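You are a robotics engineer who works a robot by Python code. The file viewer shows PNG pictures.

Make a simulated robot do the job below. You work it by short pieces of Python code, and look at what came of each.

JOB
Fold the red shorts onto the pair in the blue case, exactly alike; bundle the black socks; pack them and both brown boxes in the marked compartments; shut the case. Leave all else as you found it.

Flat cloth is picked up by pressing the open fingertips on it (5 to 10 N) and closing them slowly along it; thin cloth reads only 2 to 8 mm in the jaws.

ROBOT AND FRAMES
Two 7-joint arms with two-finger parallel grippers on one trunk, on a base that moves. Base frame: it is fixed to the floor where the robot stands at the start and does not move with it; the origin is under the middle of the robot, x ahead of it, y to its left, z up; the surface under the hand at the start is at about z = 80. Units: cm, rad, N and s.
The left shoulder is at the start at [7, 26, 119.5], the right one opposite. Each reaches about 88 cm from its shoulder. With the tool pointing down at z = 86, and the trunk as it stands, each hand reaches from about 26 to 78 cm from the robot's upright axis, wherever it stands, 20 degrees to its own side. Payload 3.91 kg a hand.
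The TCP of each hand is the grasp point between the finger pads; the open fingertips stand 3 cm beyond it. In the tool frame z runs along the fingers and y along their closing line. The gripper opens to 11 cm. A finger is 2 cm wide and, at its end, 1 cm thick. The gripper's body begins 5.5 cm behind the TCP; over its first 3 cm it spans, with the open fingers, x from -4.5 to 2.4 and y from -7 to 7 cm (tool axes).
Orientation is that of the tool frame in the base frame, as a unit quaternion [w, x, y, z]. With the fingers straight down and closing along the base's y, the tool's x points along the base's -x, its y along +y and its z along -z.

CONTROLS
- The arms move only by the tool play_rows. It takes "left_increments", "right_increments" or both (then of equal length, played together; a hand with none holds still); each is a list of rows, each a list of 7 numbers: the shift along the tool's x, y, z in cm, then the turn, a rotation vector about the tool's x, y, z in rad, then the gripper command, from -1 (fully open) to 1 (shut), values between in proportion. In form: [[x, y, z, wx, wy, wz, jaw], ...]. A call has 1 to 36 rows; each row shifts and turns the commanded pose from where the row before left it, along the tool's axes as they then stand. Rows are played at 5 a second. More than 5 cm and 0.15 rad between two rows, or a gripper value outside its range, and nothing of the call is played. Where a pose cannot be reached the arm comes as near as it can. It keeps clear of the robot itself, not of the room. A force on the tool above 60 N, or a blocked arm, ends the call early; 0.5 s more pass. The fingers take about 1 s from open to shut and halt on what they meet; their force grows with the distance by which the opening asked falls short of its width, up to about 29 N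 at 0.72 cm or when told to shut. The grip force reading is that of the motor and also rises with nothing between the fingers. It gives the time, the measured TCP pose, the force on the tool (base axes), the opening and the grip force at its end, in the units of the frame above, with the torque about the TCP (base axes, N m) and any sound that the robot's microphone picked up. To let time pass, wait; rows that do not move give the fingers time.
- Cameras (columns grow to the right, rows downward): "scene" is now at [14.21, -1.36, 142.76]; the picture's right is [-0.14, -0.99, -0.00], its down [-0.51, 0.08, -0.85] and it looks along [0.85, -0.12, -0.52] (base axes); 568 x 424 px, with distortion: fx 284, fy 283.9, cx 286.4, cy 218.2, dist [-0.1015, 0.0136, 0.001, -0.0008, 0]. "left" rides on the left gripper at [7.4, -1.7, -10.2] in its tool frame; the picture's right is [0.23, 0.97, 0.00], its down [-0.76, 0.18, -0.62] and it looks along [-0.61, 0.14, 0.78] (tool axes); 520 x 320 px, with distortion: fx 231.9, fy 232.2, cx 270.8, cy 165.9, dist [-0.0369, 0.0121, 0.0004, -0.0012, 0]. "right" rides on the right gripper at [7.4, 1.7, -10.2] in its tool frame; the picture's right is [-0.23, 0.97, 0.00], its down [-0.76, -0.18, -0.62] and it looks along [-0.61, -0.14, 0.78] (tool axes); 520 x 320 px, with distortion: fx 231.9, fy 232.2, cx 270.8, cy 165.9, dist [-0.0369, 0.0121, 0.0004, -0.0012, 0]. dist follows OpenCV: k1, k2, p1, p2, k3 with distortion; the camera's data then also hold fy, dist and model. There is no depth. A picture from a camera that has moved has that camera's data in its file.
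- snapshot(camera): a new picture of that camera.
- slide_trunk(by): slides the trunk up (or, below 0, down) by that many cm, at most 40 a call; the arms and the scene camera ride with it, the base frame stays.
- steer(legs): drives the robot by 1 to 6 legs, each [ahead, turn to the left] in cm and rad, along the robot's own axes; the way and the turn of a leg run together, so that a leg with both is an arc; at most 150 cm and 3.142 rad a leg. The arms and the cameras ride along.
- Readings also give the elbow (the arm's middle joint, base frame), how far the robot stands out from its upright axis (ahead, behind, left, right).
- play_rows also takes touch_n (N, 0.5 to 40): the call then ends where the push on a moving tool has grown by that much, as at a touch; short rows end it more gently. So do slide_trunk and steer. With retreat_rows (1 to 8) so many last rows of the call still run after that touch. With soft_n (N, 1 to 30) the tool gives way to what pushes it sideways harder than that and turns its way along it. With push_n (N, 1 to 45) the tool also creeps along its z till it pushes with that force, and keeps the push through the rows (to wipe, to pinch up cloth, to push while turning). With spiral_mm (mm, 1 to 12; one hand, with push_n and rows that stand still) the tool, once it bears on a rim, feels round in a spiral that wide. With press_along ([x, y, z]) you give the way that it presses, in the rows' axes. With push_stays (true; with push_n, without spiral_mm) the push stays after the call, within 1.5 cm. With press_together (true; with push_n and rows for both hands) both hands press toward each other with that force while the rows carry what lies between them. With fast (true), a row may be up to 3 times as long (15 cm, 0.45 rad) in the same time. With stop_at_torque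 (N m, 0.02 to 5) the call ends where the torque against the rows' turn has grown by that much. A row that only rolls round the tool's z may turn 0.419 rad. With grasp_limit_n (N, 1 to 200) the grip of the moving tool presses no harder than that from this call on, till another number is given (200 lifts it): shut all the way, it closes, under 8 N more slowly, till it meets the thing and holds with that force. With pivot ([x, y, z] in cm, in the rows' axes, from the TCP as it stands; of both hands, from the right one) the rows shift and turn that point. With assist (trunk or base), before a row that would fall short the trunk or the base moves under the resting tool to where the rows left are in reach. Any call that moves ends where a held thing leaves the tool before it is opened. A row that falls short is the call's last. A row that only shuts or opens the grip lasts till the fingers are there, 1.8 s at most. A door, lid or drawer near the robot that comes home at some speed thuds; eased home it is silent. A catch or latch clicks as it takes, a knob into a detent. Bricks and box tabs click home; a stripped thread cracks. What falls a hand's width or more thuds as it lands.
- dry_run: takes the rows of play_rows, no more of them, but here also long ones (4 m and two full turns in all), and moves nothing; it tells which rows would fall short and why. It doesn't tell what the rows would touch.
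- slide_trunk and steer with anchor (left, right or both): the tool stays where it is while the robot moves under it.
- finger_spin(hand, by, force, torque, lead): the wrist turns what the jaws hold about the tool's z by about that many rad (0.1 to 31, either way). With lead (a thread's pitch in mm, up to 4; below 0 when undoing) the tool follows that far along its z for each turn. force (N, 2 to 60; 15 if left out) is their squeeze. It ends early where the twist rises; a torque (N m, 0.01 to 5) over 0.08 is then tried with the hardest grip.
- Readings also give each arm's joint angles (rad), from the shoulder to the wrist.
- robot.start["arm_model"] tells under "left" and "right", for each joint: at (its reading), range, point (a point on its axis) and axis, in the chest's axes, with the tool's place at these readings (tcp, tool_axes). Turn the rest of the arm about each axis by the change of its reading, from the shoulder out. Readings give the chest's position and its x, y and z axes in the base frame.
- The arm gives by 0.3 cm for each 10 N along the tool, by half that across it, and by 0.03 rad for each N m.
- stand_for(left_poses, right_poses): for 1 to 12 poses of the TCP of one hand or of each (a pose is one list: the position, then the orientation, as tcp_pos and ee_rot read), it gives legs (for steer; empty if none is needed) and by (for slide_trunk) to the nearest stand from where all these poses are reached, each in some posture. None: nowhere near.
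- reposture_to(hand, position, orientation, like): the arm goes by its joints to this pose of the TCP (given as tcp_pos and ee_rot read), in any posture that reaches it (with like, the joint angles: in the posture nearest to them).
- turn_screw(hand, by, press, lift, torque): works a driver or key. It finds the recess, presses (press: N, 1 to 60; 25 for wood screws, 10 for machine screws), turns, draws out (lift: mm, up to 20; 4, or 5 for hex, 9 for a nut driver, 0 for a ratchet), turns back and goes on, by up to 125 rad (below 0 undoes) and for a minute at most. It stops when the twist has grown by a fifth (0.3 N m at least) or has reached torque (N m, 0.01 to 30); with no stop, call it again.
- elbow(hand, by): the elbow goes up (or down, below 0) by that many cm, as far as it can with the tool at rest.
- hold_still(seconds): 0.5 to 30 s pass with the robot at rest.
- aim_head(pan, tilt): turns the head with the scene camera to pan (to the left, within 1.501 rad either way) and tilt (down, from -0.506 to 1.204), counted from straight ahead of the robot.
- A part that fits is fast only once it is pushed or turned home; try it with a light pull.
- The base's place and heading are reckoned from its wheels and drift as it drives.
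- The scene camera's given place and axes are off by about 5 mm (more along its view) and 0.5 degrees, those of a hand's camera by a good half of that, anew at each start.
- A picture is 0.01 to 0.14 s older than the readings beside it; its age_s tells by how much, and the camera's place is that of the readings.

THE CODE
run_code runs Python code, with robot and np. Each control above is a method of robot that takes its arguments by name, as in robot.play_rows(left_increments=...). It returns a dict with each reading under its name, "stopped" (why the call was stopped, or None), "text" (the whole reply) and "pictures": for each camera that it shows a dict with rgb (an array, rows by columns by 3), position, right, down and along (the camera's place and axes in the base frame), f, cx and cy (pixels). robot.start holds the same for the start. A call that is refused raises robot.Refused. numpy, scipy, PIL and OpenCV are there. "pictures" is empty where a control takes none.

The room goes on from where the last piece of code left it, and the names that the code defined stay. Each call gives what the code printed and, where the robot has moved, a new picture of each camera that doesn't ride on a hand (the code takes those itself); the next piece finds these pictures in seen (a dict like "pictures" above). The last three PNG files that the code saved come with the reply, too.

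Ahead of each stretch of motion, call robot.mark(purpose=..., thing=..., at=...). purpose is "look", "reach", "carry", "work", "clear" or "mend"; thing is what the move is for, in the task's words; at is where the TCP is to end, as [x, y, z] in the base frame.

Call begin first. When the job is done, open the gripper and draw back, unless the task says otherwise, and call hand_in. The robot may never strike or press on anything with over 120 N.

Request:
begin()

```text
The code runs in /workdir/runs/start0.
time: 0.0
left_tcp_pos: [31.39, 4.41, 126.33]
left_ee_rot: [0.0, -0.002, 1.0, -0.001]
left_force: [0.0, 0.0, 0.0]
left_wrist_torque: [0.0, 0.0, 0.0]
left_width: 11.0
left_gripper_force: 0.1
left_joint angles: [2.721, 0.195, -1.758, 2.018, -0.965, 1.014, -2.658]
left_elbow: [22.9, 30.4, 153.7]
right_tcp_pos: [47.55, -35.87, 123.01]
right_ee_rot: [0.0, 0.001, 1.0, 0.001]
right_force: [0.0, 0.0, 0.0]
right_wrist_torque: [0.0, 0.0, 0.0]
right_width: 11.0
right_gripper_force: 0.1
right_joint angles: [-0.473, 2.56, 0.731, 1.707, -1.401, 0.826, 2.381]
right_elbow: [24.0, -45.1, 147.6]
trunk travel left (down, up): [-70.5, 23.5]
robot x, y, heading: [0.08, -0.17, 0.006]
stands out: [53.0, 28.0, 37.0, 53.0]
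chest position: [0.02, -0.02, 119.54]
chest axes: [[1.0, 0.0, -0.0001], [0.0, 1.0, 0.0001], [0.0001, -0.0001, 1.0]]
head pan, tilt: [-0.145, 0.546]
at 0 s; pictures: scene
```

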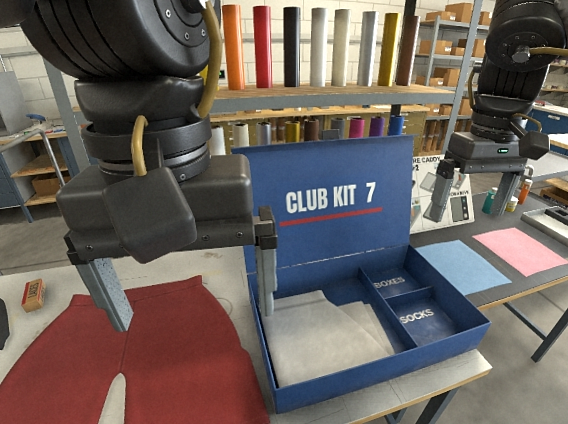

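```python
import numpy as np, cv2
from PIL import Image
print(robot.start.keys())
for k,v in robot.start.items():
    if k not in('pictures','text'): print(k,v)
def save(p,name,s=2):
    im=Image.fromarray(p['rgb']); im=im.resize((int(im.width*s),int(im.height*s)),Image.LANCZOS); im.save(name)
P={}
for c in ['scene','left','right']:
    r=robot.snapshot(camera=c); p=r['pictures'][c]; P[c]=p
    print({k:v for k,v in p.items() if k!='rgb'})
    save(p,c+'.png')
```

```text
dict_keys(['stopped', 'text', 'time', 'left_tcp_pos', 'left_ee_rot', 'left_force', 'left_wrist_torque', 'left_width', 'left_gripper_force', 'left_joint angles', 'left_elbow', 'right_tcp_pos', 'right_ee_rot', 'right_force', 'right_wrist_torque', 'right_width', 'right_gripper_force', 'right_joint angles', 'right_elbow', 'trunk travel left (down, up)', 'robot x, y, heading', 'stands out', 'chest position', 'chest axes', 'head pan, tilt', 'pictures', 'arm_model'])
stopped None
time 0.0
left_tcp_pos [31.39, 4.41, 126.33]
left_ee_rot [0.0, -0.002, 1.0, -0.001]
left_force [0.0, 0.0, 0.0]
left_wrist_torque [0.0, 0.0, 0.0]
left_width 11.0
left_gripper_force 0.1
left_joint angles [2.721, 0.195, -1.758, 2.018, -0.965, 1.014, -2.658]
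left_elbow [22.9, 30.4, 153.7]
right_tcp_pos [47.55, -35.87, 123.01]
right_ee_rot [0.0, 0.001, 1.0, 0.001]
right_force [0.0, 0.0, 0.0]
right_wrist_torque [0.0, 0.0, 0.0]
right_width 11.0
right_gripper_force 0.1
right_joint angles [-0.473, 2.56, 0.731, 1.707, -1.401, 0.826, 2.381]
right_elbow [24.0, -45.1, 147.6]
trunk travel left (down, up) [-70.5, 23.5]
robot x, y, heading [0.08, -0.17, 0.006]
stands out [53.0, 28.0, 37.0, 53.0]
chest position [0.02, -0.02, 119.54]
chest axes [[1.0, 0.0, -0.0001], [0.0, 1.0, 0.0001], [0.0001, -0.0001, 1.0]]
head pan, tilt [-0.145, 0.546]
arm_model {'left': {'at': [2.72044, 0.19548, -1.75702, 2.0183, -0.96534, 1.01456, -2.65761], 'range': [[-1.15192, 2.96706], [-0.40143, 2.56563], [-2.56563, 2.56563], [0.03491, 2.51327], [-1.46608, 1.46608], [-2.00713, 2.00713], [-3.00197, 3.00197]], 'point': [[6.98, 18.79, 0.01], [6.98, 26.03, 0.01], [11.54, 28.23, 10.17], [22.92, 30.39, 34.19], [25.52, 7.52, 29.9], [31.36, 4.47, 25.81], [31.36, 4.46, 20.31]], 'axis': [[0.0, -1.0, 0.0001], [-0.9126, 0.0, 0.4088], [-0.401, -0.1943, -0.8953], [0.8822, 0.1816, -0.4345], [-0.4684, 0.2419, -0.8498], [0.4617, 0.8871, -0.0019], [-0.0001, 0.0022, 1.0]], 'slides': [False, False, False, False, False, False, False], 'tcp': [31.36, 4.43, 6.81], 'tool_axes': [[-1.0, -0.0042, -0.0001], [-0.0042, 1.0, -0.0022], [0.0001, -0.0022, -1.0]]}, 'right': {'at': [-0.47386, 2.5604, 0.73182, 1.70676, -1.4008, 0.82624, 2.38133], 'range': [[-1.15192, 2.96706], [-0.40143, 2.56563], [-2.56563, 2.56563], [0.03491, 2.51327], [-1.46608, 1.46608], [-2.00713, 2.00713], [-3.00197, 3.00197]], 'point': [[6.98, -18.76, 0.01], [6.98, -26.0, 0.01], [11.31, -32.23, 8.46], [23.98, -45.04, 28.12], [43.38, -31.93, 27.76], [47.5, -35.85, 22.5], [47.51, -35.85, 17.0]], 'axis': [[0.0, -1.0, 0.0001],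 [-0.8899, 0.0001, 0.4562], [0.3813, -0.549, 0.7438], [-0.4083, 0.6219, 0.6682], [0.4902, -0.4682, 0.7352], [0.69, 0.7239, 0.0009], [0.0005, 0.0008, -1.0]], 'slides': [False, False, False, False, False, False, False], 'tcp': [47.51, -35.84, 3.5], 'tool_axes': [[-1.0, 0.0011, -0.0005], [0.0011, 1.0, 0.0008], [0.0005, 0.0008, -1.0]]}}
{'position': array([ 14.21,  -1.36, 142.76]), 'right': array([-1.447e-01, -9.895e-01, -1.000e-04]), 'down': array([-0.5145,  0.0753, -0.8542]), 'along': array([ 0.8452, -0.1236, -0.52  ]), 'f': 284.0, 'cx': 286.4, 'cy': 218.2, 'fy': 283.9, 'dist': array([-0.1015,  0.0136,  0.001 , -0.0008,  0.    ]), 'model': 'radial', 'age_s': 0.045}
{'position': array([ 24.07,   2.7 , 136.58]), 'right': array([-0.2318,  0.9728, -0.0026]), 'down': array([0.7602, 0.1828, 0.6234]), 'along': array([ 0.607 ,  0.1425, -0.7818]), 'f': 231.9, 'cx': 270.8, 'cy': 165.9, 'fy': 232.2, 'dist': array([-0.0369,  0.0121,  0.0004, -0.0012,  0.    ]), 'model': 'radial', 'age_s': 0.036}
{'position': array([ 40.22, -34.08, 133.28]), 'right': array([2.276e-01, 9.738e-01, 7.000e-04]), 'down': array([ 0.7607, -0.1782,  0.6242]), 'along': array([ 0.6079, -0.1415, -0.7813]), 'f': 231.9, 'cx': 270.8, 'cy': 165.9, 'fy': 232.2, 'dist': array([-0.0369,  0.0121,  0.0004, -0.0012,  0.    ]), 'model': 'radial', 'age_s': 0.048}
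at 0 s; pictures: scene.png, left.png, right.png
```

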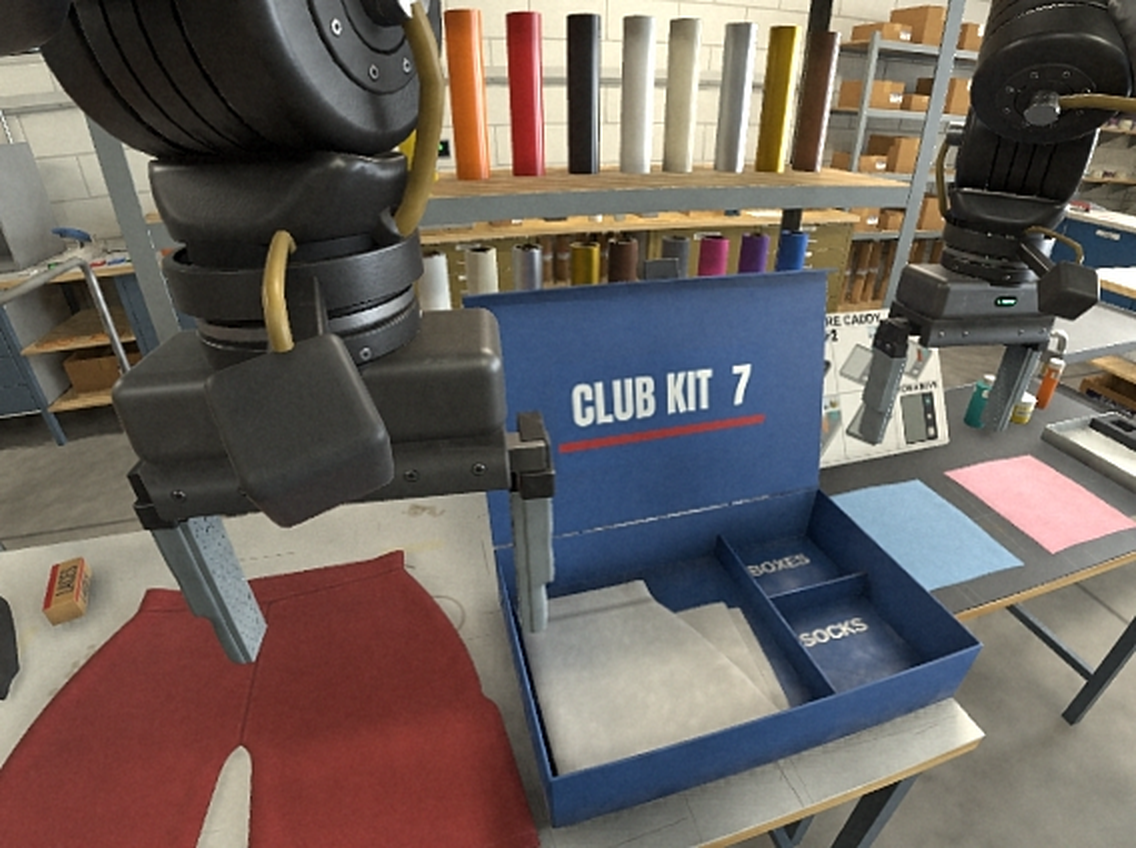

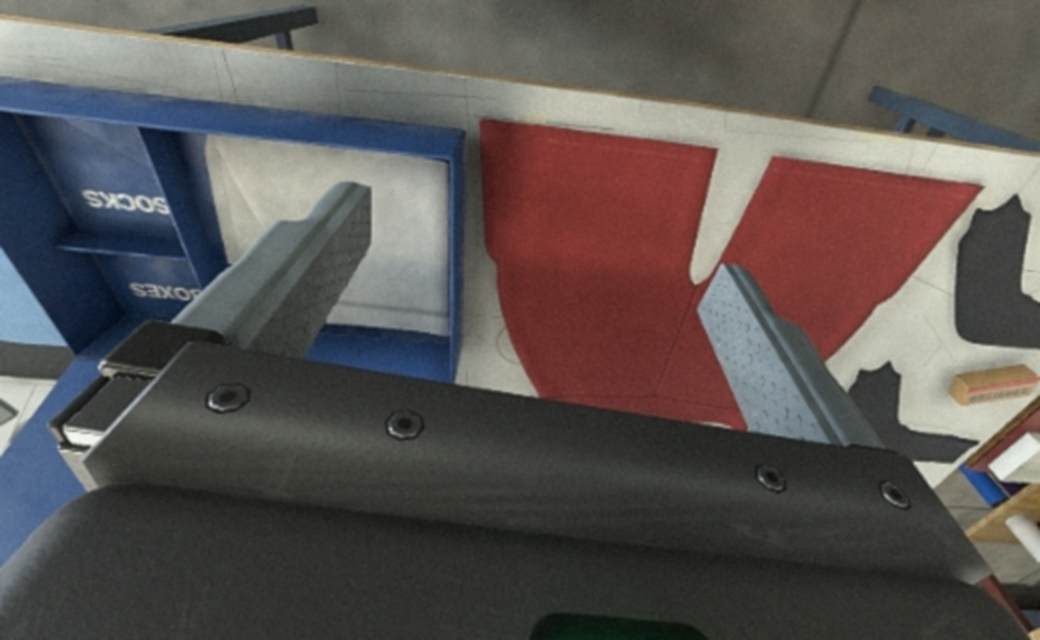

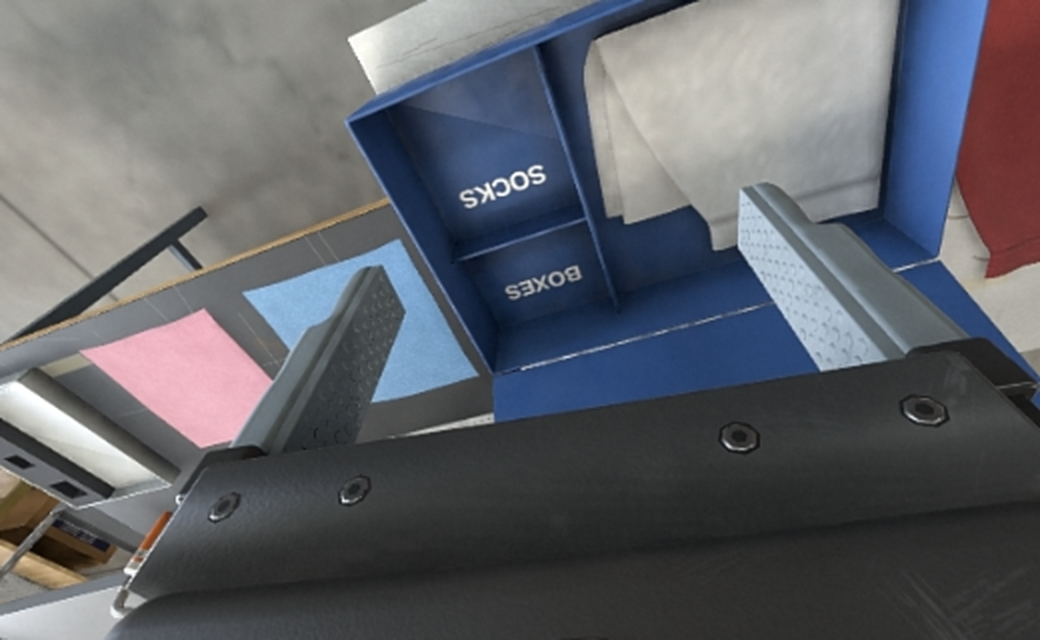

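```python
from scipy.spatial.transform import Rotation as Rot
def Kd(p):
    return np.array([[p['f'],0,p['cx']],[0,p.get('fy',p['f']),p['cy']],[0,0,1.]]), np.array(p.get('dist',np.zeros(5)),float)
def Rc(p): return np.array([p['right'],p['down'],p['along']],float)
def ray(p,u,v):
    K,d=Kd(p)
    x=cv2.undistortPointsIter(np.array([[[u,v]]],float),K,d,None,None,(cv2.TERM_CRITERIA_COUNT|cv2.TERM_CRITERIA_EPS,100,1e-9))[0,0]
    w=Rc(p).T@np.array([x[0],x[1],1.]); return w/np.linalg.norm(w)
def hit(p,u,v,z):
    w=ray(p,u,v); o=np.array(p['position'],float); return o+w*(z-o[2])/w[2]
def proj(p,X):
    X=np.atleast_2d(np.array(X,float)); c=(X-p['position'])@Rc(p).T
    K,d=Kd(p); x=c[:,0]/c[:,2]; y=c[:,1]/c[:,2]; r2=x*x+y*y
    k=1+d[0]*r2+d[1]*r2**2+d[4]*r2**3
    xd=x*k+2*d[2]*x*y+d[3]*(r2+2*x*x); yd=y*k+d[2]*(r2+2*y*y)+2*d[3]*x*y
    out=np.stack([K[0,0]*xd+K[0,2],K[1,1]*yd+K[1,2]],1)
    out[(c[:,2]<=0)|(r2>4)]=-1e4
    return out
def tri(obs):
    A=np.zeros((3,3)); b=np.zeros(3)
    for p,u,v in obs:
        w=ray(p,u,v); M=np.eye(3)-np.outer(w,w); A+=M; b+=M@np.array(p['position'])
    X=np.linalg.solve(A,b)
    return X,[float(np.round(np.linalg.norm(proj(p,X)[0]-[u,v]),2)) for p,u,v in obs]
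def ortho(p,z,xr,yr,s=10,name=None,grid=5):
    # picture: up = +x, left = +y
    xs=np.arange(xr[1],xr[0],-1/s); ys=np.arange(yr[1],yr[0],-1/s)
    Y,X=np.meshgrid(ys,xs); pts=np.stack([X.ravel(),Y.ravel(),np.full(X.size,z)],1)
    uv=proj(p,pts).astype(np.float32)
    im=cv2.remap(p['rgb'],uv[:,0].reshape(X.shape),uv[:,1].reshape(X.shape),cv2.INTER_CUBIC)
    raw=im.copy()
    if grid:
        ov=im.copy()
        for x in range(int(np.ceil(xr[0]/grid))*grid,int(xr[1])+1,grid):
            r=int(round((xr[1]-x)*s)); cv2.line(ov,(0,r),(im.shape[1],r),(0,255,0),1)
        for y in range(int(np.ceil(yr[0]/grid))*grid,int(yr[1])+1,grid):
            c=int(round((yr[1]-y)*s)); cv2.line(ov,(c,0),(c,im.shape[0]),(0,255,0),1)
        im=cv2.addWeighted(ov,0.25,im,0.75,0)
        for x in range(int(np.ceil(xr[0]/grid))*grid,int(xr[1])+1,grid):
            r=int(round((xr[1]-x)*s)); cv2.putText(im,str(x),(2,r+4),cv2.FONT_HERSHEY_SIMPLEX,0.4,(255,255,0),1)
        for y in range(int(np.ceil(yr[0]/grid))*grid,int(yr[1])+1,grid):
            c=int(round((yr[1]-y)*s)); cv2.putText(im,str(y),(c-8,12),cv2.FONT_HERSHEY_SIMPLEX,0.4,(255,255,0),1)
    if name: Image.fromarray(im).save(name)
    return raw
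def snap(c):
    return robot.snapshot(camera=c)['pictures'][c]
robot.mark(purpose='look',thing='socks and brown boxes',at=[31.39,4.41,126.33])
r=robot.aim_head(pan=0.75,tilt=0.8)
print(r['text'])
S1=snap('scene'); save(S1,'s1.png')
```

```text
time: 1.6
left_tcp_pos: [31.39, 4.41, 126.33]
left_ee_rot: [0.0, -0.002, 1.0, -0.001]
left_force: [0.0, 0.0, 0.0]
left_wrist_torque: [-0.01, 0.0, 0.0]
left_width: 11.0
left_gripper_force: 0.0
left_joint angles: [2.721, 0.195, -1.758, 2.018, -0.965, 1.014, -2.658]
left_elbow: [22.9, 30.4, 153.7]
right_tcp_pos: [47.55, -35.87, 123.01]
right_ee_rot: [0.0, 0.001, 1.0, 0.001]
right_force: [0.0, 0.0, 0.0]
right_wrist_torque: [0.01, 0.01, 0.0]
right_width: 11.0
right_gripper_force: 0.1
right_joint angles: [-0.473, 2.56, 0.731, 1.707, -1.401, 0.826, 2.381]
right_elbow: [24.0, -45.1, 147.6]
trunk travel left (down, up): [-70.5, 23.5]
robot x, y, heading: [0.08, -0.17, 0.006]
stands out: [53.0, 28.0, 37.0, 53.0]
chest position: [0.02, -0.02, 119.54]
chest axes: [[1.0, 0.0, -0.0001], [0.0, 1.0, 0.0001], [0.0001, -0.0001, 1.0]]
head pan, tilt: [0.75, 0.801]
at 2 s; pictures: scene, s1.png
```

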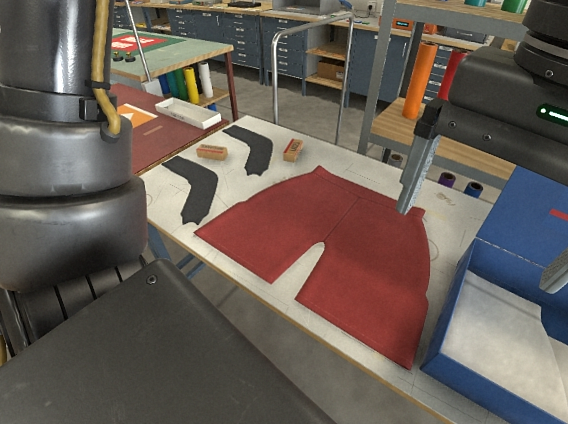

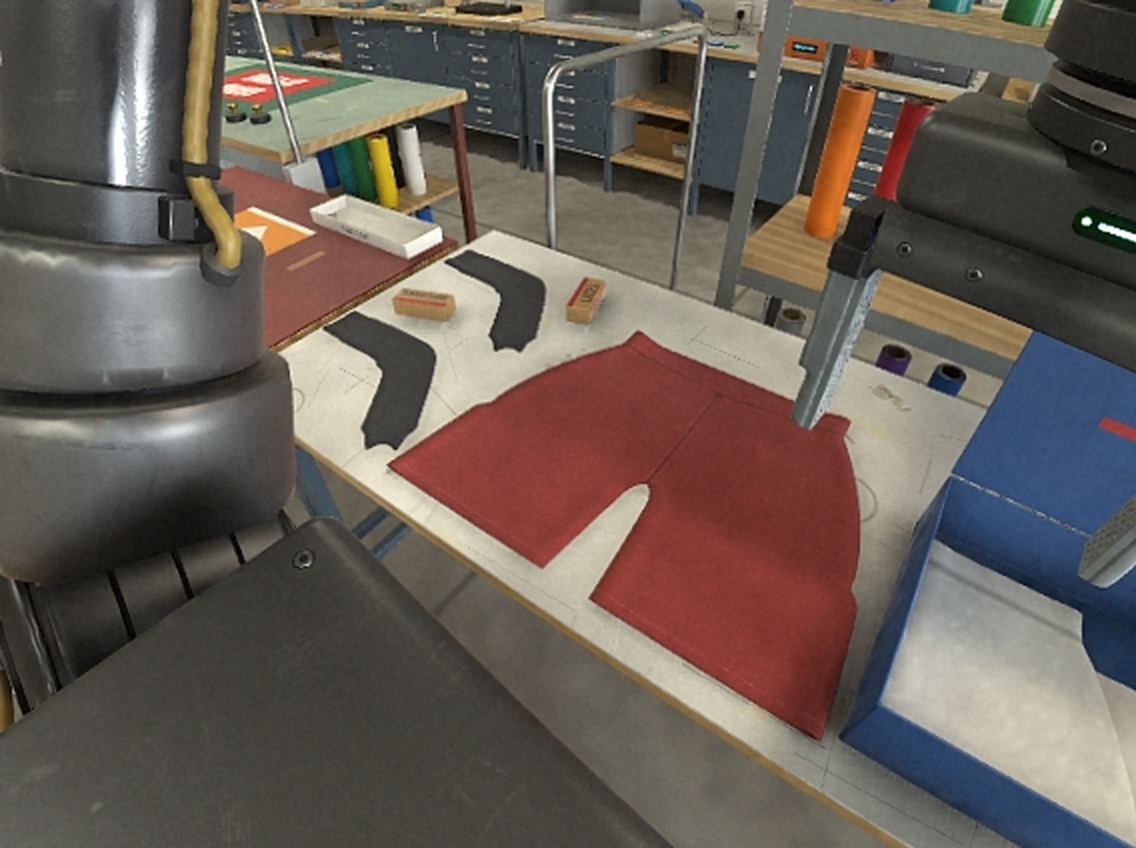

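```python
S0=P['scene']; L0=P['left']; R0=P['right']
# table height by triangulation: shorts corners
print(tri([(S1,822/2,739/2),(L0,481/2,120/2)]))
print(tri([(S1,590/2,598/2),(L0,717/2,149/2)]))
print(tri([(S1,543/2,568/2),(L0,772/2,157/2)]))
print(tri([(S1,388/2,466/2),(L0,983/2,185/2)]))
print(tri([(S1,644/2,484/2),(L0,698/2,284/2),(S0,241/2,745/2)]))
ortho(S1,80,(25,100),(-20,110),9,'o1.png')
ortho(L0,80,(25,100),(-50,90),8,'o2.png')
ortho(S0,80,(25,100),(-60,70),9,'o3.png')
```

```text
(array([38.09489609, -1.00987713, 84.22952658]), [1.92, 1.58])
(array([35.30201407, 25.72572131, 82.25066407]), [1.24, 1.16])
(array([34.62003988, 32.56210865, 81.86894808]), [1.33, 1.28])
(array([31.17926742, 59.39426303, 82.15671148]), [1.27, 1.44])
(array([53.54402318, 32.08934597, 80.56418102]), [0.22, 1.9, 2.2])
at 2 s; pictures: o1.png, o2.png, o3.png
```

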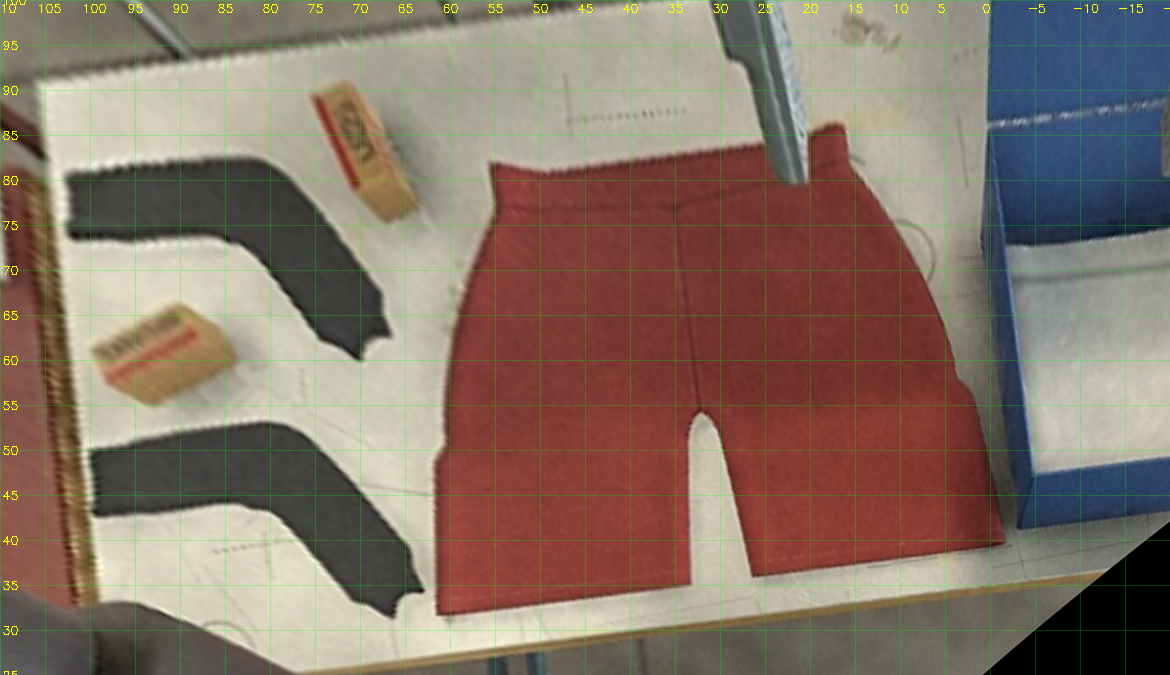

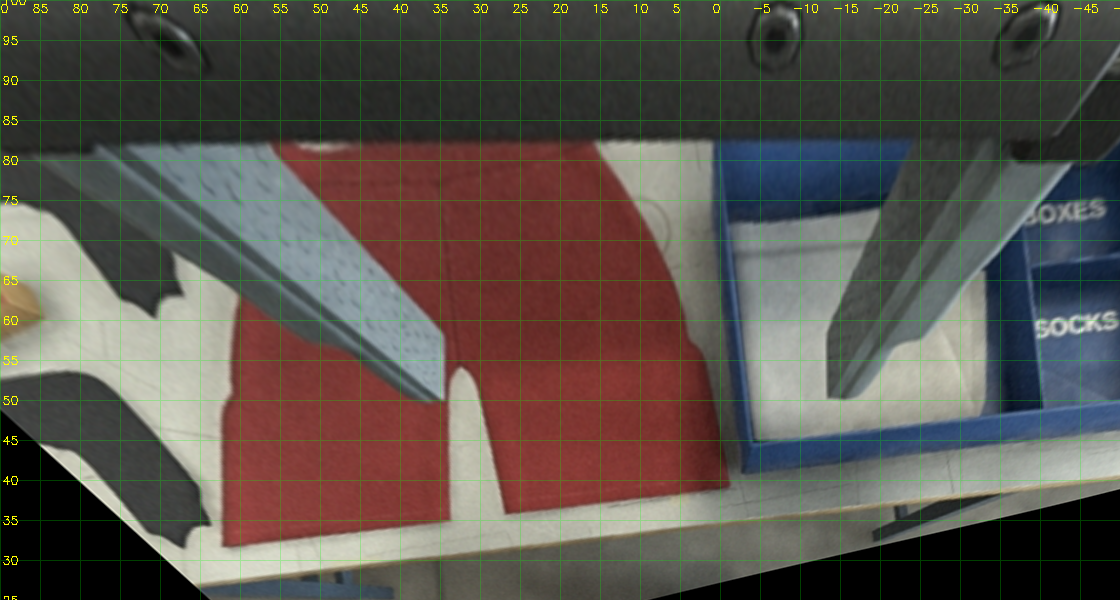

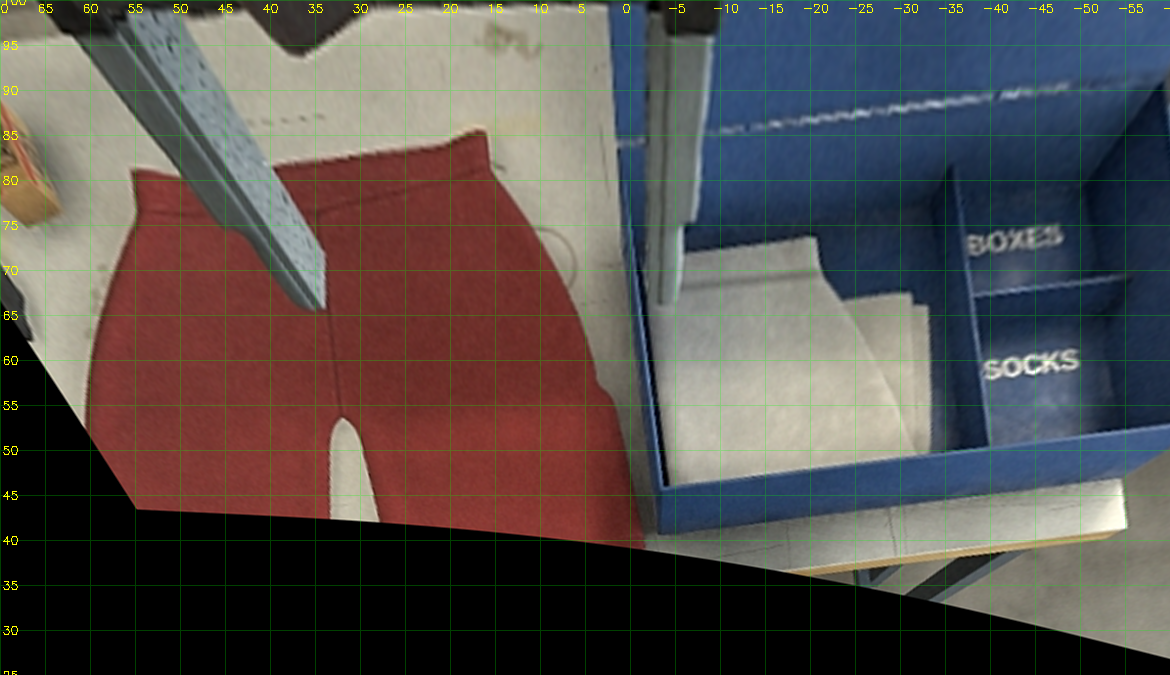

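```python
def crop(p,box,s,name,gain=None):
    im=Image.fromarray(p['rgb']).crop(box); im=im.resize((int(im.width*s),int(im.height*s)),Image.BICUBIC)
    if gain:
        a=np.array(im).astype(float); a=np.clip((a-gain[0])/(gain[1]-gain[0])*255,0,255); im=Image.fromarray(a.astype(np.uint8))
    im.save(name)
def avg(c,n=8):
    ps=[snap(c) for i in range(n)]; p=dict(ps[0]); p['rgb']=np.mean([q['rgb'].astype(float) for q in ps],0).round().astype(np.uint8); return p
R0=avg('right'); L0=avg('left'); S1=avg('scene')
crop(R0,(270,0,490,150),5,'a.png',(60,200))
crop(S0,(250,270,430,400),6,'b.png',(60,200))
crop(L0,(80,50,250,190),6,'c.png',(60,220))
```

```text
at 2 s; pictures: a.png, b.png, c.png
```

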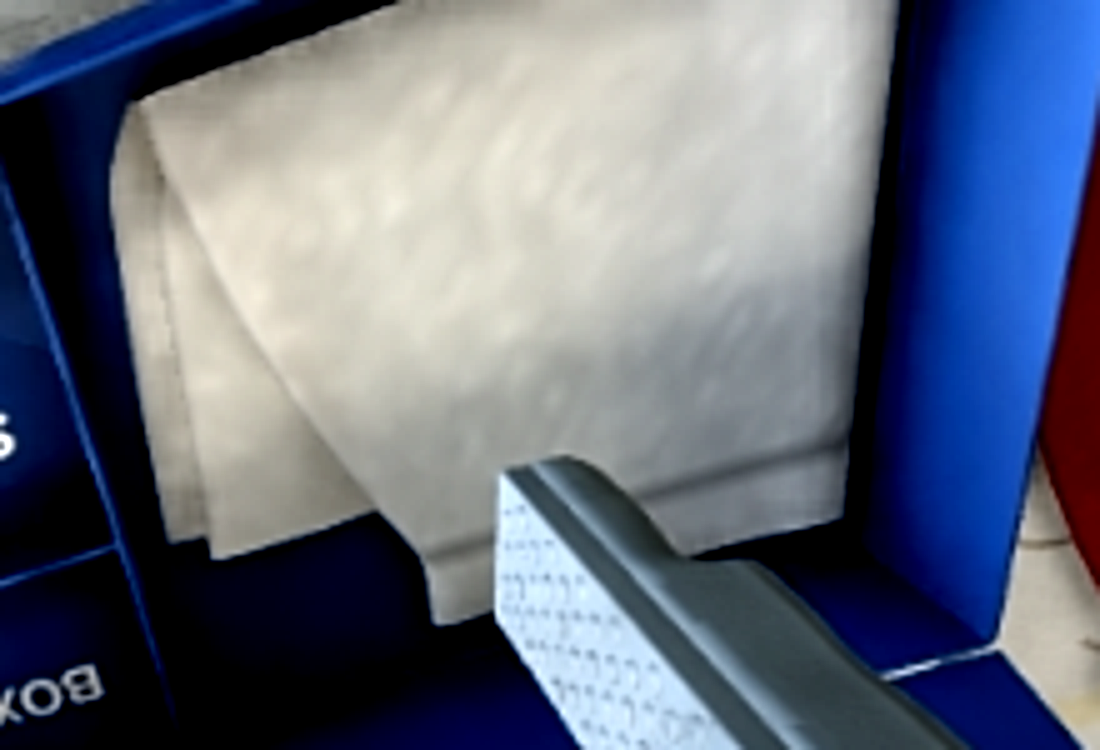

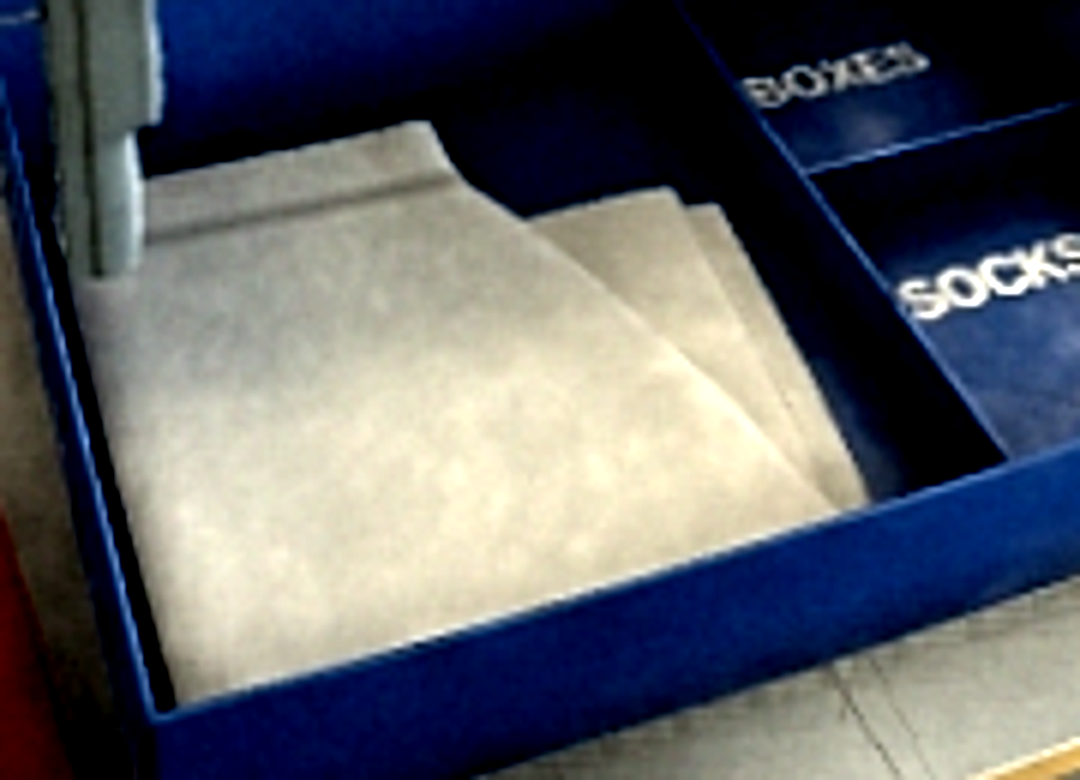

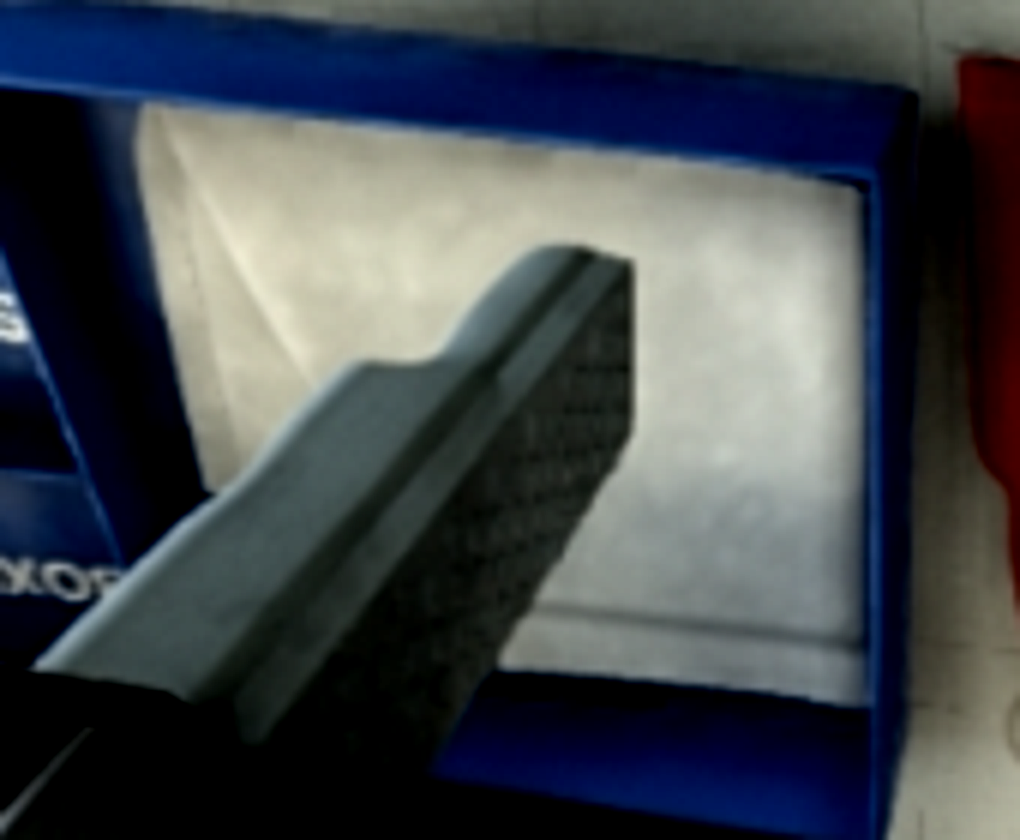

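```python
np.set_printoptions(precision=2,suppress=True)
def h(*a): return [(p,u/2-0.25,v/2-0.25) for p,u,v in a]
print('FL top',tri(h((S0,552,779),(L0,453,158),(S1,878,706))))
print('FL bot',tri(h((S0,553,828),(L0,465,130),(S1,840,738))))
print('FR top',tri(h((S0,982,645),(R0,347,121))))
print('BR top',tri(h((S0,820,488),(R0,494,373))))
print('BL top',tri(h((S0,495,548),(R0,938,259),(S1,951,475))))
print('div back top',tri(h((S0,719,535),(R0,617,311))))
print('div2 right top',tri(h((S0,864,573),(R0,455,261))))
print('div2 left top',tri(h((S0,769,598),(R0,586,219))))
print('table corner',tri(h((S0,984,735),(R0,348,39))))
print('waist R',tri([(S0,250+430/6-.5,270+121/6-.5),(R0,270+436/5-.5,626/5-.5)]))
print('hem1',tri([(S0,250+668/6-.5,270+186/6-.5),(R0,270+212/5-.5,560/5-.5)]))
print('hem2',tri([(S0,250+719/6-.5,270+204/6-.5),(R0,270+168/5-.5,544/5-.5)]))
print('waist L',tri([(L0,80+866/6-.5,50+708/6-.5),(R0,270+843/5-.5,517/5-.5)]))
ortho(R0,81.5,(35,90),(-60,10),15,'o1.png')
crop(S0,(220,120,500,424),3.5,'b.png')
```

```text
FL top (array([40.78, -2.96, 90.15]), [1.89, 2.24, 1.22])
FL bot (array([40.36, -2.87, 81.39]), [2.01, 1.47, 1.36])
FR top (array([ 46.34, -52.88,  91.26]), [1.31, 1.77])
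BR top (array([ 77.37, -48.97,  91.51]), [0.73, 0.91])
BL top (array([72.49,  1.02, 90.91]), [1.91, 2.48, 0.41])
div back top (array([ 75.95, -32.74,  85.5 ]), [0.71, 0.85])
div2 right top (array([ 64.27, -50.24,  85.85]), [0.7, 0.83])
div2 left top (array([ 62.3 , -34.53,  86.04]), [1.39, 1.64])
table corner (array([ 40.98, -53.67,  81.3 ]), [1.46, 1.84])
waist R (array([ 71.55, -19.82,  82.55]), [1.04, 1.22])
hem1 (array([ 66.03, -30.08,  81.96]), [0.56, 0.66])
hem2 (array([ 64.7 , -32.06,  81.91]), [0.86, 0.99])
waist L (array([70.03, -0.97, 82.65]), [0.54, 0.67])
at 2 s; pictures: o1.png, b.png
```

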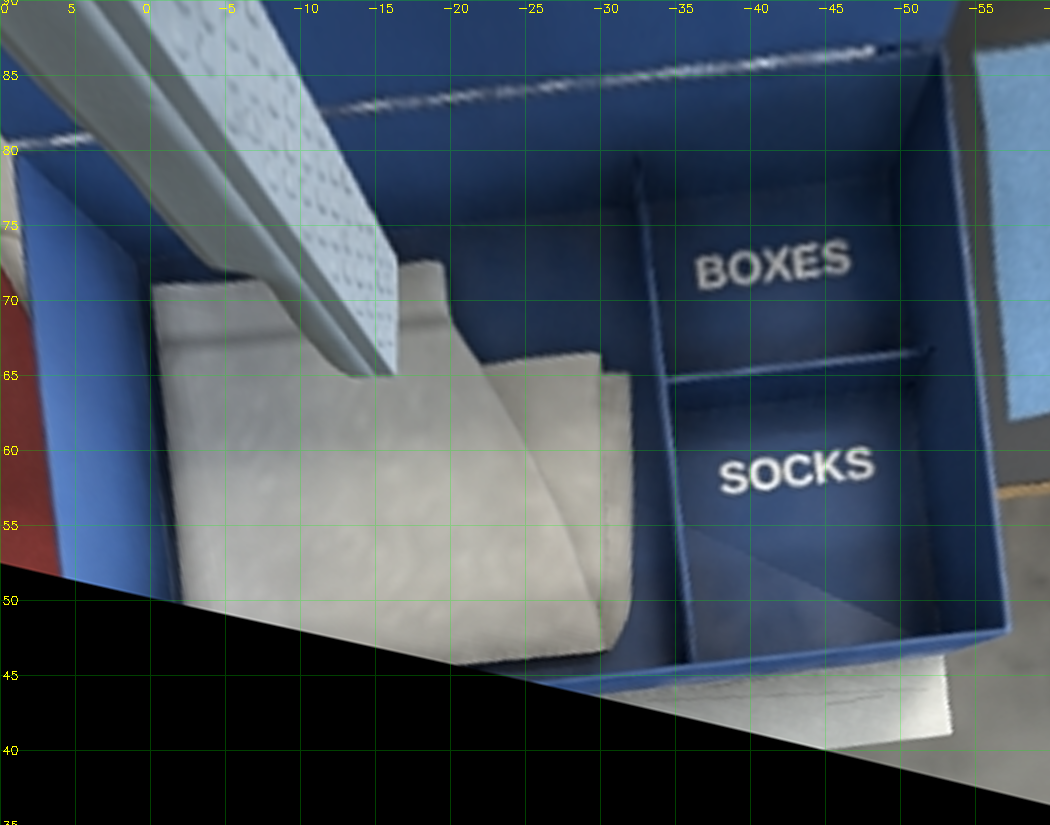

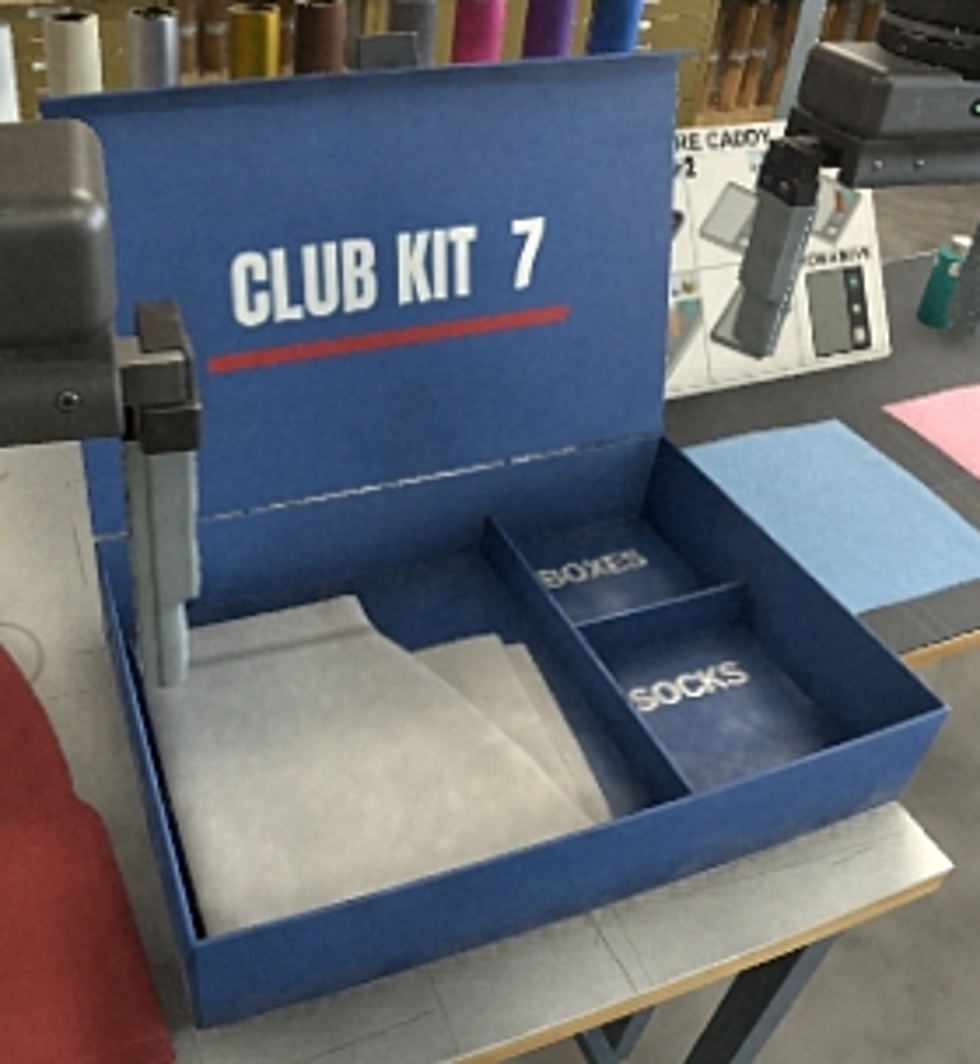

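```python
for (u,v) in [(870,95),(1040,150),(900,125),(165,35),(315,15),(285,45)]:
    print((u,v),hit(L0,u/2,v/2,3))
print('S1 foot',hit(S1,375/2,555/2,3),hit(S1,405/2,525/2,3))
RD=np.diag([-1.,1,-1])
def Rz(a): return Rot.from_euler('z',a).as_matrix()
def q2R(q): return Rot.from_quat([q[1],q[2],q[3],q[0]]).as_matrix()
def R2q(R):
    q=Rot.from_matrix(R).as_quat(); return [float(q[3]),float(q[0]),float(q[1]),float(q[2])]
def tool(yaw,lean=0,dirn=None):
    # yaw, lean in degrees; the fingertips swing toward heading dirn (default: yaw)
    R=Rz(np.radians(yaw))@RD
    if lean:
        d=np.radians(yaw if dirn is None else dirn); ax=np.array([np.sin(d),-np.cos(d),0])
        R=Rot.from_rotvec(ax*np.radians(lean)).as_matrix()@R
    return R
print(tool(0,30)[:,2])
def pl(p,R): return [float(x) for x in p]+R2q(R)
for lp,rp in [([pl([35,59,83],tool(97)),pl([42,1,84],tool(97))],[pl([79,53,83],tool(97)),pl([83,18,84],tool(97))]),
              ([pl([79,53,83],tool(97)),pl([83,18,84],tool(97))],[pl([35,59,83],tool(97)),pl([42,1,84],tool(97))]),
              ([pl([90,20,83],tool(0))],[pl([90,0,83],tool(0))])]:
    try:
        r=robot.stand_for(left_poses=lp,right_poses=rp); print(r['text'] if r else r)
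    except robot.Refused as e: print('ref',e)
```

```text
(870, 95) [29.04 93.42  3.  ]
(1040, 150) [ 29.49 150.71   3.  ]
(900, 125) [ 33.55 106.53   3.  ]
(165, 35) [ 57.93 -85.63   3.  ]
(315, 15) [ 45.3  -48.86   3.  ]
(285, 45) [ 53.53 -56.58   3.  ]
S1 foot [ 35.89 105.68   3.  ] [ 48.04 107.98   3.  ]
[ 0.5   0.   -0.87]
legs: None
by: None
legs: None
by: None
legs: [[37.5, 0.0]]
by: 0.0
at 2 s; pictures: scene
```

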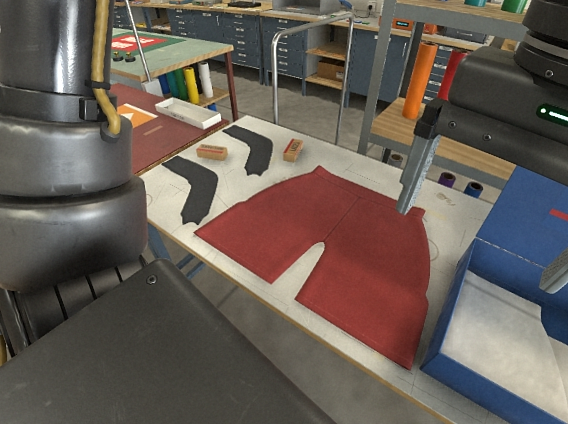

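```python
from scipy.optimize import least_squares
AM=robot.start['arm_model']
def rod(a,t):
    K=np.array([[0,-a[2],a[1]],[a[2],0,-a[0]],[-a[1],a[0],0]]); return np.eye(3)+np.sin(t)*K+(1-np.cos(t))*K@K
_M={h_:dict(at=np.array(m['at']),ax=[np.array(a)/np.linalg.norm(a) for a in m['axis']],pt=np.array(m['point']),tcp=np.array(m['tcp']),R=Rot.from_matrix(np.array(m['tool_axes']).T).as_matrix(),lo=np.array(m['range'])[:,0],hi=np.array(m['range'])[:,1]) for h_,m in AM.items()}
def fk(hand,q,full=False):
    m=_M[hand]; R=np.eye(3); t=np.zeros(3); P_=[];A_=[]
    for i in range(7):
        P_.append(R@m['pt'][i]+t); A_.append(R@m['ax'][i])
        Ri=rod(m['ax'][i],q[i]-m['at'][i]); t=t+R@(m['pt'][i]-Ri@m['pt'][i]); R=R@Ri
    p=R@m['tcp']+t; Rt=R@m['R']
    return (p,Rt,np.array(P_),np.array(A_)) if full else (p,Rt)
def ik(hand,p,R,q0,it=60,mar=0.03):
    m=_M[hand]; q=np.array(q0,float); mid=(m['lo']+m['hi'])/2; half=(m['hi']-m['lo'])/2
    for k in range(it):
        pp,RR,P_,A_=fk(hand,q,True)
        e=np.r_[(p-pp)/30,Rot.from_matrix(R@RR.T).as_rotvec()]
        if np.linalg.norm(e)<1e-4: break
        J=np.r_[np.cross(A_,pp-P_).T/30,A_.T]
        w=np.ones(7)
        for _ in range(2):
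            Jw=J*w; dq=w*(Jw.T@np.linalg.solve(Jw@Jw.T+1e-3*np.eye(6),e))
            bad=((q<=m['lo']+mar+1e-6)&(dq<0))|((q>=m['hi']-mar-1e-6)&(dq>0))
            if not bad.any(): break
            w[bad]=0
        n=np.abs(dq).max()
        if n>0.3: dq*=0.3/n
        q=np.clip(q+dq,m['lo']+mar,m['hi']-mar)
    pp,RR=fk(hand,q)
    return q,np.linalg.norm(p-pp),np.linalg.norm(Rot.from_matrix(R@RR.T).as_rotvec())
def tochest(st,p,R):
    Rb=Rz(np.radians(st[2])); return Rb.T@(np.array(p,float)-[st[0],st[1],st[3]]),Rb.T@R
rng=np.random.default_rng(0)
def sols(hand,st,p,R,n=12):
    m=_M[hand]; pc,Rc_=tochest(st,p,R); out=[]
    for i in range(n):
        q,ep,er=ik(hand,pc,Rc_,m['at'] if i==0 else rng.uniform(m['lo'],m['hi']))
        if ep<0.2 and er<0.02: out.append(q)
    return out
# max horizontal reach with vertical tool
for hand,sg in(('left',1),('right',-1)):
  for ang in (-40,0,40,80):
    row=[]
    for zc in (119.5,105):
      best=0
      for d in range(56,76,2):
        a=np.radians(ang*sg); p=[7+d*np.cos(a),26*sg+d*np.sin(a),83]
        if sols(hand,(0,0,0,zc),p,tool(ang*sg),5): best=d
      row.append(best)
    print(hand,ang,row)
for hand in('left','right'):
    print(hand,np.array(sols(hand,(0,0,0,119.5),[55,20 if hand=='left' else -20,83],tool(0),16)))
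```

```text
left -40 [0, 56]
left 0 [66, 60]
left 40 [64, 68]
left 80 [66, 68]
right -40 [0, 58]
right 0 [64, 64]
right 40 [64, 68]
right 80 [66, 68]
left [[ 1.4   0.43 -1.63  1.48 -1.43 -0.14  2.61]
 [ 1.55  0.41 -1.91  1.53 -1.22 -0.    2.7 ]
 [ 1.77  0.28 -2.37  1.6  -0.82  0.17  2.87]
 [ 1.64  0.37 -2.09  1.56 -1.08  0.07  2.76]]
right [[ 1.48  0.42 -1.78  1.51 -1.32 -0.06  2.65]]
at 2 s; pictures: none, as the robot has not moved
```

```python
import time
t0=time.time()
for hand,p in(('left',[55,20,83]),('right',[55,-20,83])):
  for yaw in (0,45,90,135,180,-135,-90,-45):
    s=sols(hand,(0,0,0,119.5),p,tool(yaw),30)
    print(hand,yaw,len(s))
    s=sorted(s,key=lambda q:fk(hand,q,True)[2][3][2])
    for q in (s[::max(1,len(s)//3)]): print('    ',q,'elbow',fk(hand,q,True)[2][3])
print(time.time()-t0)
```

```text
left 0 2
     [ 1.4   0.43 -1.63  1.48 -1.43 -0.14  2.61] elbow [42.12 39.07 -6.07]
     [ 1.48  0.42 -1.77  1.51 -1.33 -0.07  2.65] elbow [42.5  38.85 -3.94]
left 45 3
     [ 1.44  0.43 -1.7   1.49 -1.38 -0.1  -2.87] elbow [42.3  39.   -5.04]
     [ 1.75  0.3  -2.34  1.59 -0.86  0.16 -2.64] elbow [43.59 34.95  4.64]
     [ 1.84  0.21 -2.54  1.62 -0.66  0.22 -2.55] elbow [43.71 32.24  7.33]
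left 90 5
     [ 1.4   0.43 -1.62  1.48 -1.43 -0.14 -2.1 ] elbow [42.08 39.08 -6.25]
     [ 1.41  0.43 -1.64  1.48 -1.42 -0.14 -2.1 ] elbow [42.12 39.07 -6.01]
     [ 1.41  0.43 -1.64  1.48 -1.42 -0.13 -2.1 ] elbow [42.14 39.06 -5.93]
     [ 1.44  0.43 -1.7   1.49 -1.38 -0.11 -2.08] elbow [42.29 39.   -5.11]
     [ 1.74  0.31 -2.3   1.59 -0.89  0.15 -1.87] elbow [43.55 35.36  4.11]
left 135 6
     [ 1.4   0.43 -1.62  1.48 -1.44 -0.15 -1.32] elbow [42.07 39.08 -6.29]
     [ 1.69  0.35 -2.19  1.57 -0.99  0.11 -1.13] elbow [43.4  36.48  2.46]
     [ 1.72  0.32 -2.26  1.58 -0.92  0.14 -1.1 ] elbow [43.51 35.73  3.61]
left 180 7
     [ 1.4   0.43 -1.63  1.48 -1.43 -0.14 -0.53] elbow [42.09 39.07 -6.17]
     [ 1.65  0.37 -2.12  1.56 -1.05  0.08 -0.37] elbow [43.28 37.08  1.39]
     [ 1.7   0.34 -2.22  1.58 -0.97  0.12 -0.34] elbow [43.44 36.2   2.91]
     [ 1.8   0.25 -2.45  1.61 -0.74  0.2  -0.23] elbow [43.68 33.49  6.23]
left -135 9
     [ 1.4   0.43 -1.62  1.48 -1.44 -0.15  0.25] elbow [42.07 39.08 -6.29]
     [ 1.45  0.43 -1.73  1.5  -1.36 -0.09  0.28] elbow [42.38 38.95 -4.63]
     [ 1.51  0.42 -1.84  1.52 -1.28 -0.04  0.32] elbow [42.67 38.65 -2.92]
left -90 7
     [ 1.4   0.43 -1.63  1.48 -1.43 -0.14  1.04] elbow [42.1  39.07 -6.16]
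     [ 1.49  0.42 -1.79  1.51 -1.32 -0.06  1.09] elbow [42.54 38.81 -3.7 ]
     [ 1.56  0.4  -1.94  1.53 -1.2   0.01  1.13] elbow [42.91 38.21 -1.33]
     [ 1.68  0.35 -2.17  1.57 -1.01  0.1   1.22] elbow [43.37 36.64  2.18]
left -45 3
     [ 1.4   0.43 -1.62  1.48 -1.44 -0.15  1.83] elbow [42.07 39.08 -6.29]
     [ 1.4   0.43 -1.63  1.48 -1.43 -0.14  1.83] elbow [42.1  39.07 -6.16]
     [ 1.46  0.43 -1.73  1.5  -1.36 -0.09  1.85] elbow [42.38 38.95 -4.6 ]
right 0 1
     [ 1.67  0.36 -2.14  1.57 -1.03  0.09  2.78] elbow [ 43.32 -36.87   1.78]
right 45 5
     [ 1.4   0.43 -1.62  1.48 -1.44 -0.15  1.83] elbow [ 42.07 -39.07  -6.3 ]
     [ 1.4   0.43 -1.63  1.48 -1.43 -0.14  1.83] elbow [ 42.11 -39.06  -6.06]
     [ 1.56  0.4  -1.93  1.53 -1.2   0.01  1.92] elbow [ 42.9  -38.24  -1.43]
     [ 1.65  0.37 -2.12  1.56 -1.06  0.08  1.98] elbow [ 43.27 -37.08   1.37]
     [ 1.84  0.21 -2.54  1.62 -0.66  0.22  2.17] elbow [ 43.71 -32.23   7.33]
right 90 5
     [ 1.4   0.43 -1.62  1.48 -1.44 -0.15  1.04] elbow [ 42.07 -39.07  -6.28]
     [ 1.61  0.38 -2.04  1.55 -1.12  0.05  1.17] elbow [ 43.12 -37.63   0.2 ]
     [ 1.72  0.32 -2.26  1.58 -0.93  0.14  1.25] elbow [ 43.5  -35.76   3.57]
     [ 1.84  0.21 -2.54  1.62 -0.66  0.22  1.38] elbow [ 43.71 -32.23   7.33]
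     [ 1.84  0.21 -2.54  1.62 -0.66  0.22  1.38] elbow [ 43.71 -32.23   7.33]
right 135 4
     [ 1.4   0.43 -1.62  1.48 -1.44 -0.15  0.25] elbow [ 42.07 -39.08  -6.28]
     [ 1.51  0.42 -1.83  1.52 -1.28 -0.04  0.31] elbow [ 42.64 -38.68  -3.04]
     [ 1.66  0.36 -2.14  1.56 -1.04  0.09  0.42] elbow [ 43.31 -36.93   1.68]
     [ 1.83  0.21 -2.53  1.62 -0.66  0.22  0.59] elbow [ 43.71 -32.33   7.25]
right 180 6
     [ 1.42  0.43 -1.66  1.49 -1.4  -0.12 -0.52] elbow [ 42.19 -39.05  -5.59]
     [ 1.45  0.43 -1.72  1.5  -1.36 -0.09 -0.5 ] elbow [ 42.35 -38.97  -4.74]
     [ 1.81  0.25 -2.46  1.61 -0.73  0.2  -0.23] elbow [ 43.69 -33.35   6.37]
right -135 2
     [ 1.41  0.43 -1.64  1.48 -1.42 -0.13 -1.31] elbow [ 42.13 -39.07  -5.93]
     [ 1.77  0.28 -2.38  1.6  -0.82  0.17 -1.05] elbow [ 43.63 -34.45   5.23]
right -90 3
     [ 1.4   0.43 -1.63  1.48 -1.43 -0.14 -2.1 ] elbow [ 42.1  -39.08  -6.1 ]
     [ 1.42  0.43 -1.67  1.49 -1.4  -0.12 -2.09] elbow [ 42.21 -39.04  -5.5 ]
     [ 1.83  0.21 -2.53  1.62 -0.66  0.22 -1.76] elbow [ 43.71 -32.29   7.29]
right -45 4
     [ 1.53  0.41 -1.87  1.52 -1.26 -0.03 -2.82] elbow [ 42.73 -38.54  -2.47]
     [ 1.62  0.38 -2.04  1.55 -1.12  0.05 -2.76] elbow [ 43.13 -37.62   0.25]
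     [ 1.84  0.21 -2.54  1.62 -0.66  0.22 -2.55] elbow [ 43.71 -32.24   7.32]
     [ 1.84  0.21 -2.54  1.62 -0.66  0.22 -2.55] elbow [ 43.71 -32.24   7.32]
5.9791154861450195
at 2 s; pictures: none, as the robot has not moved
```

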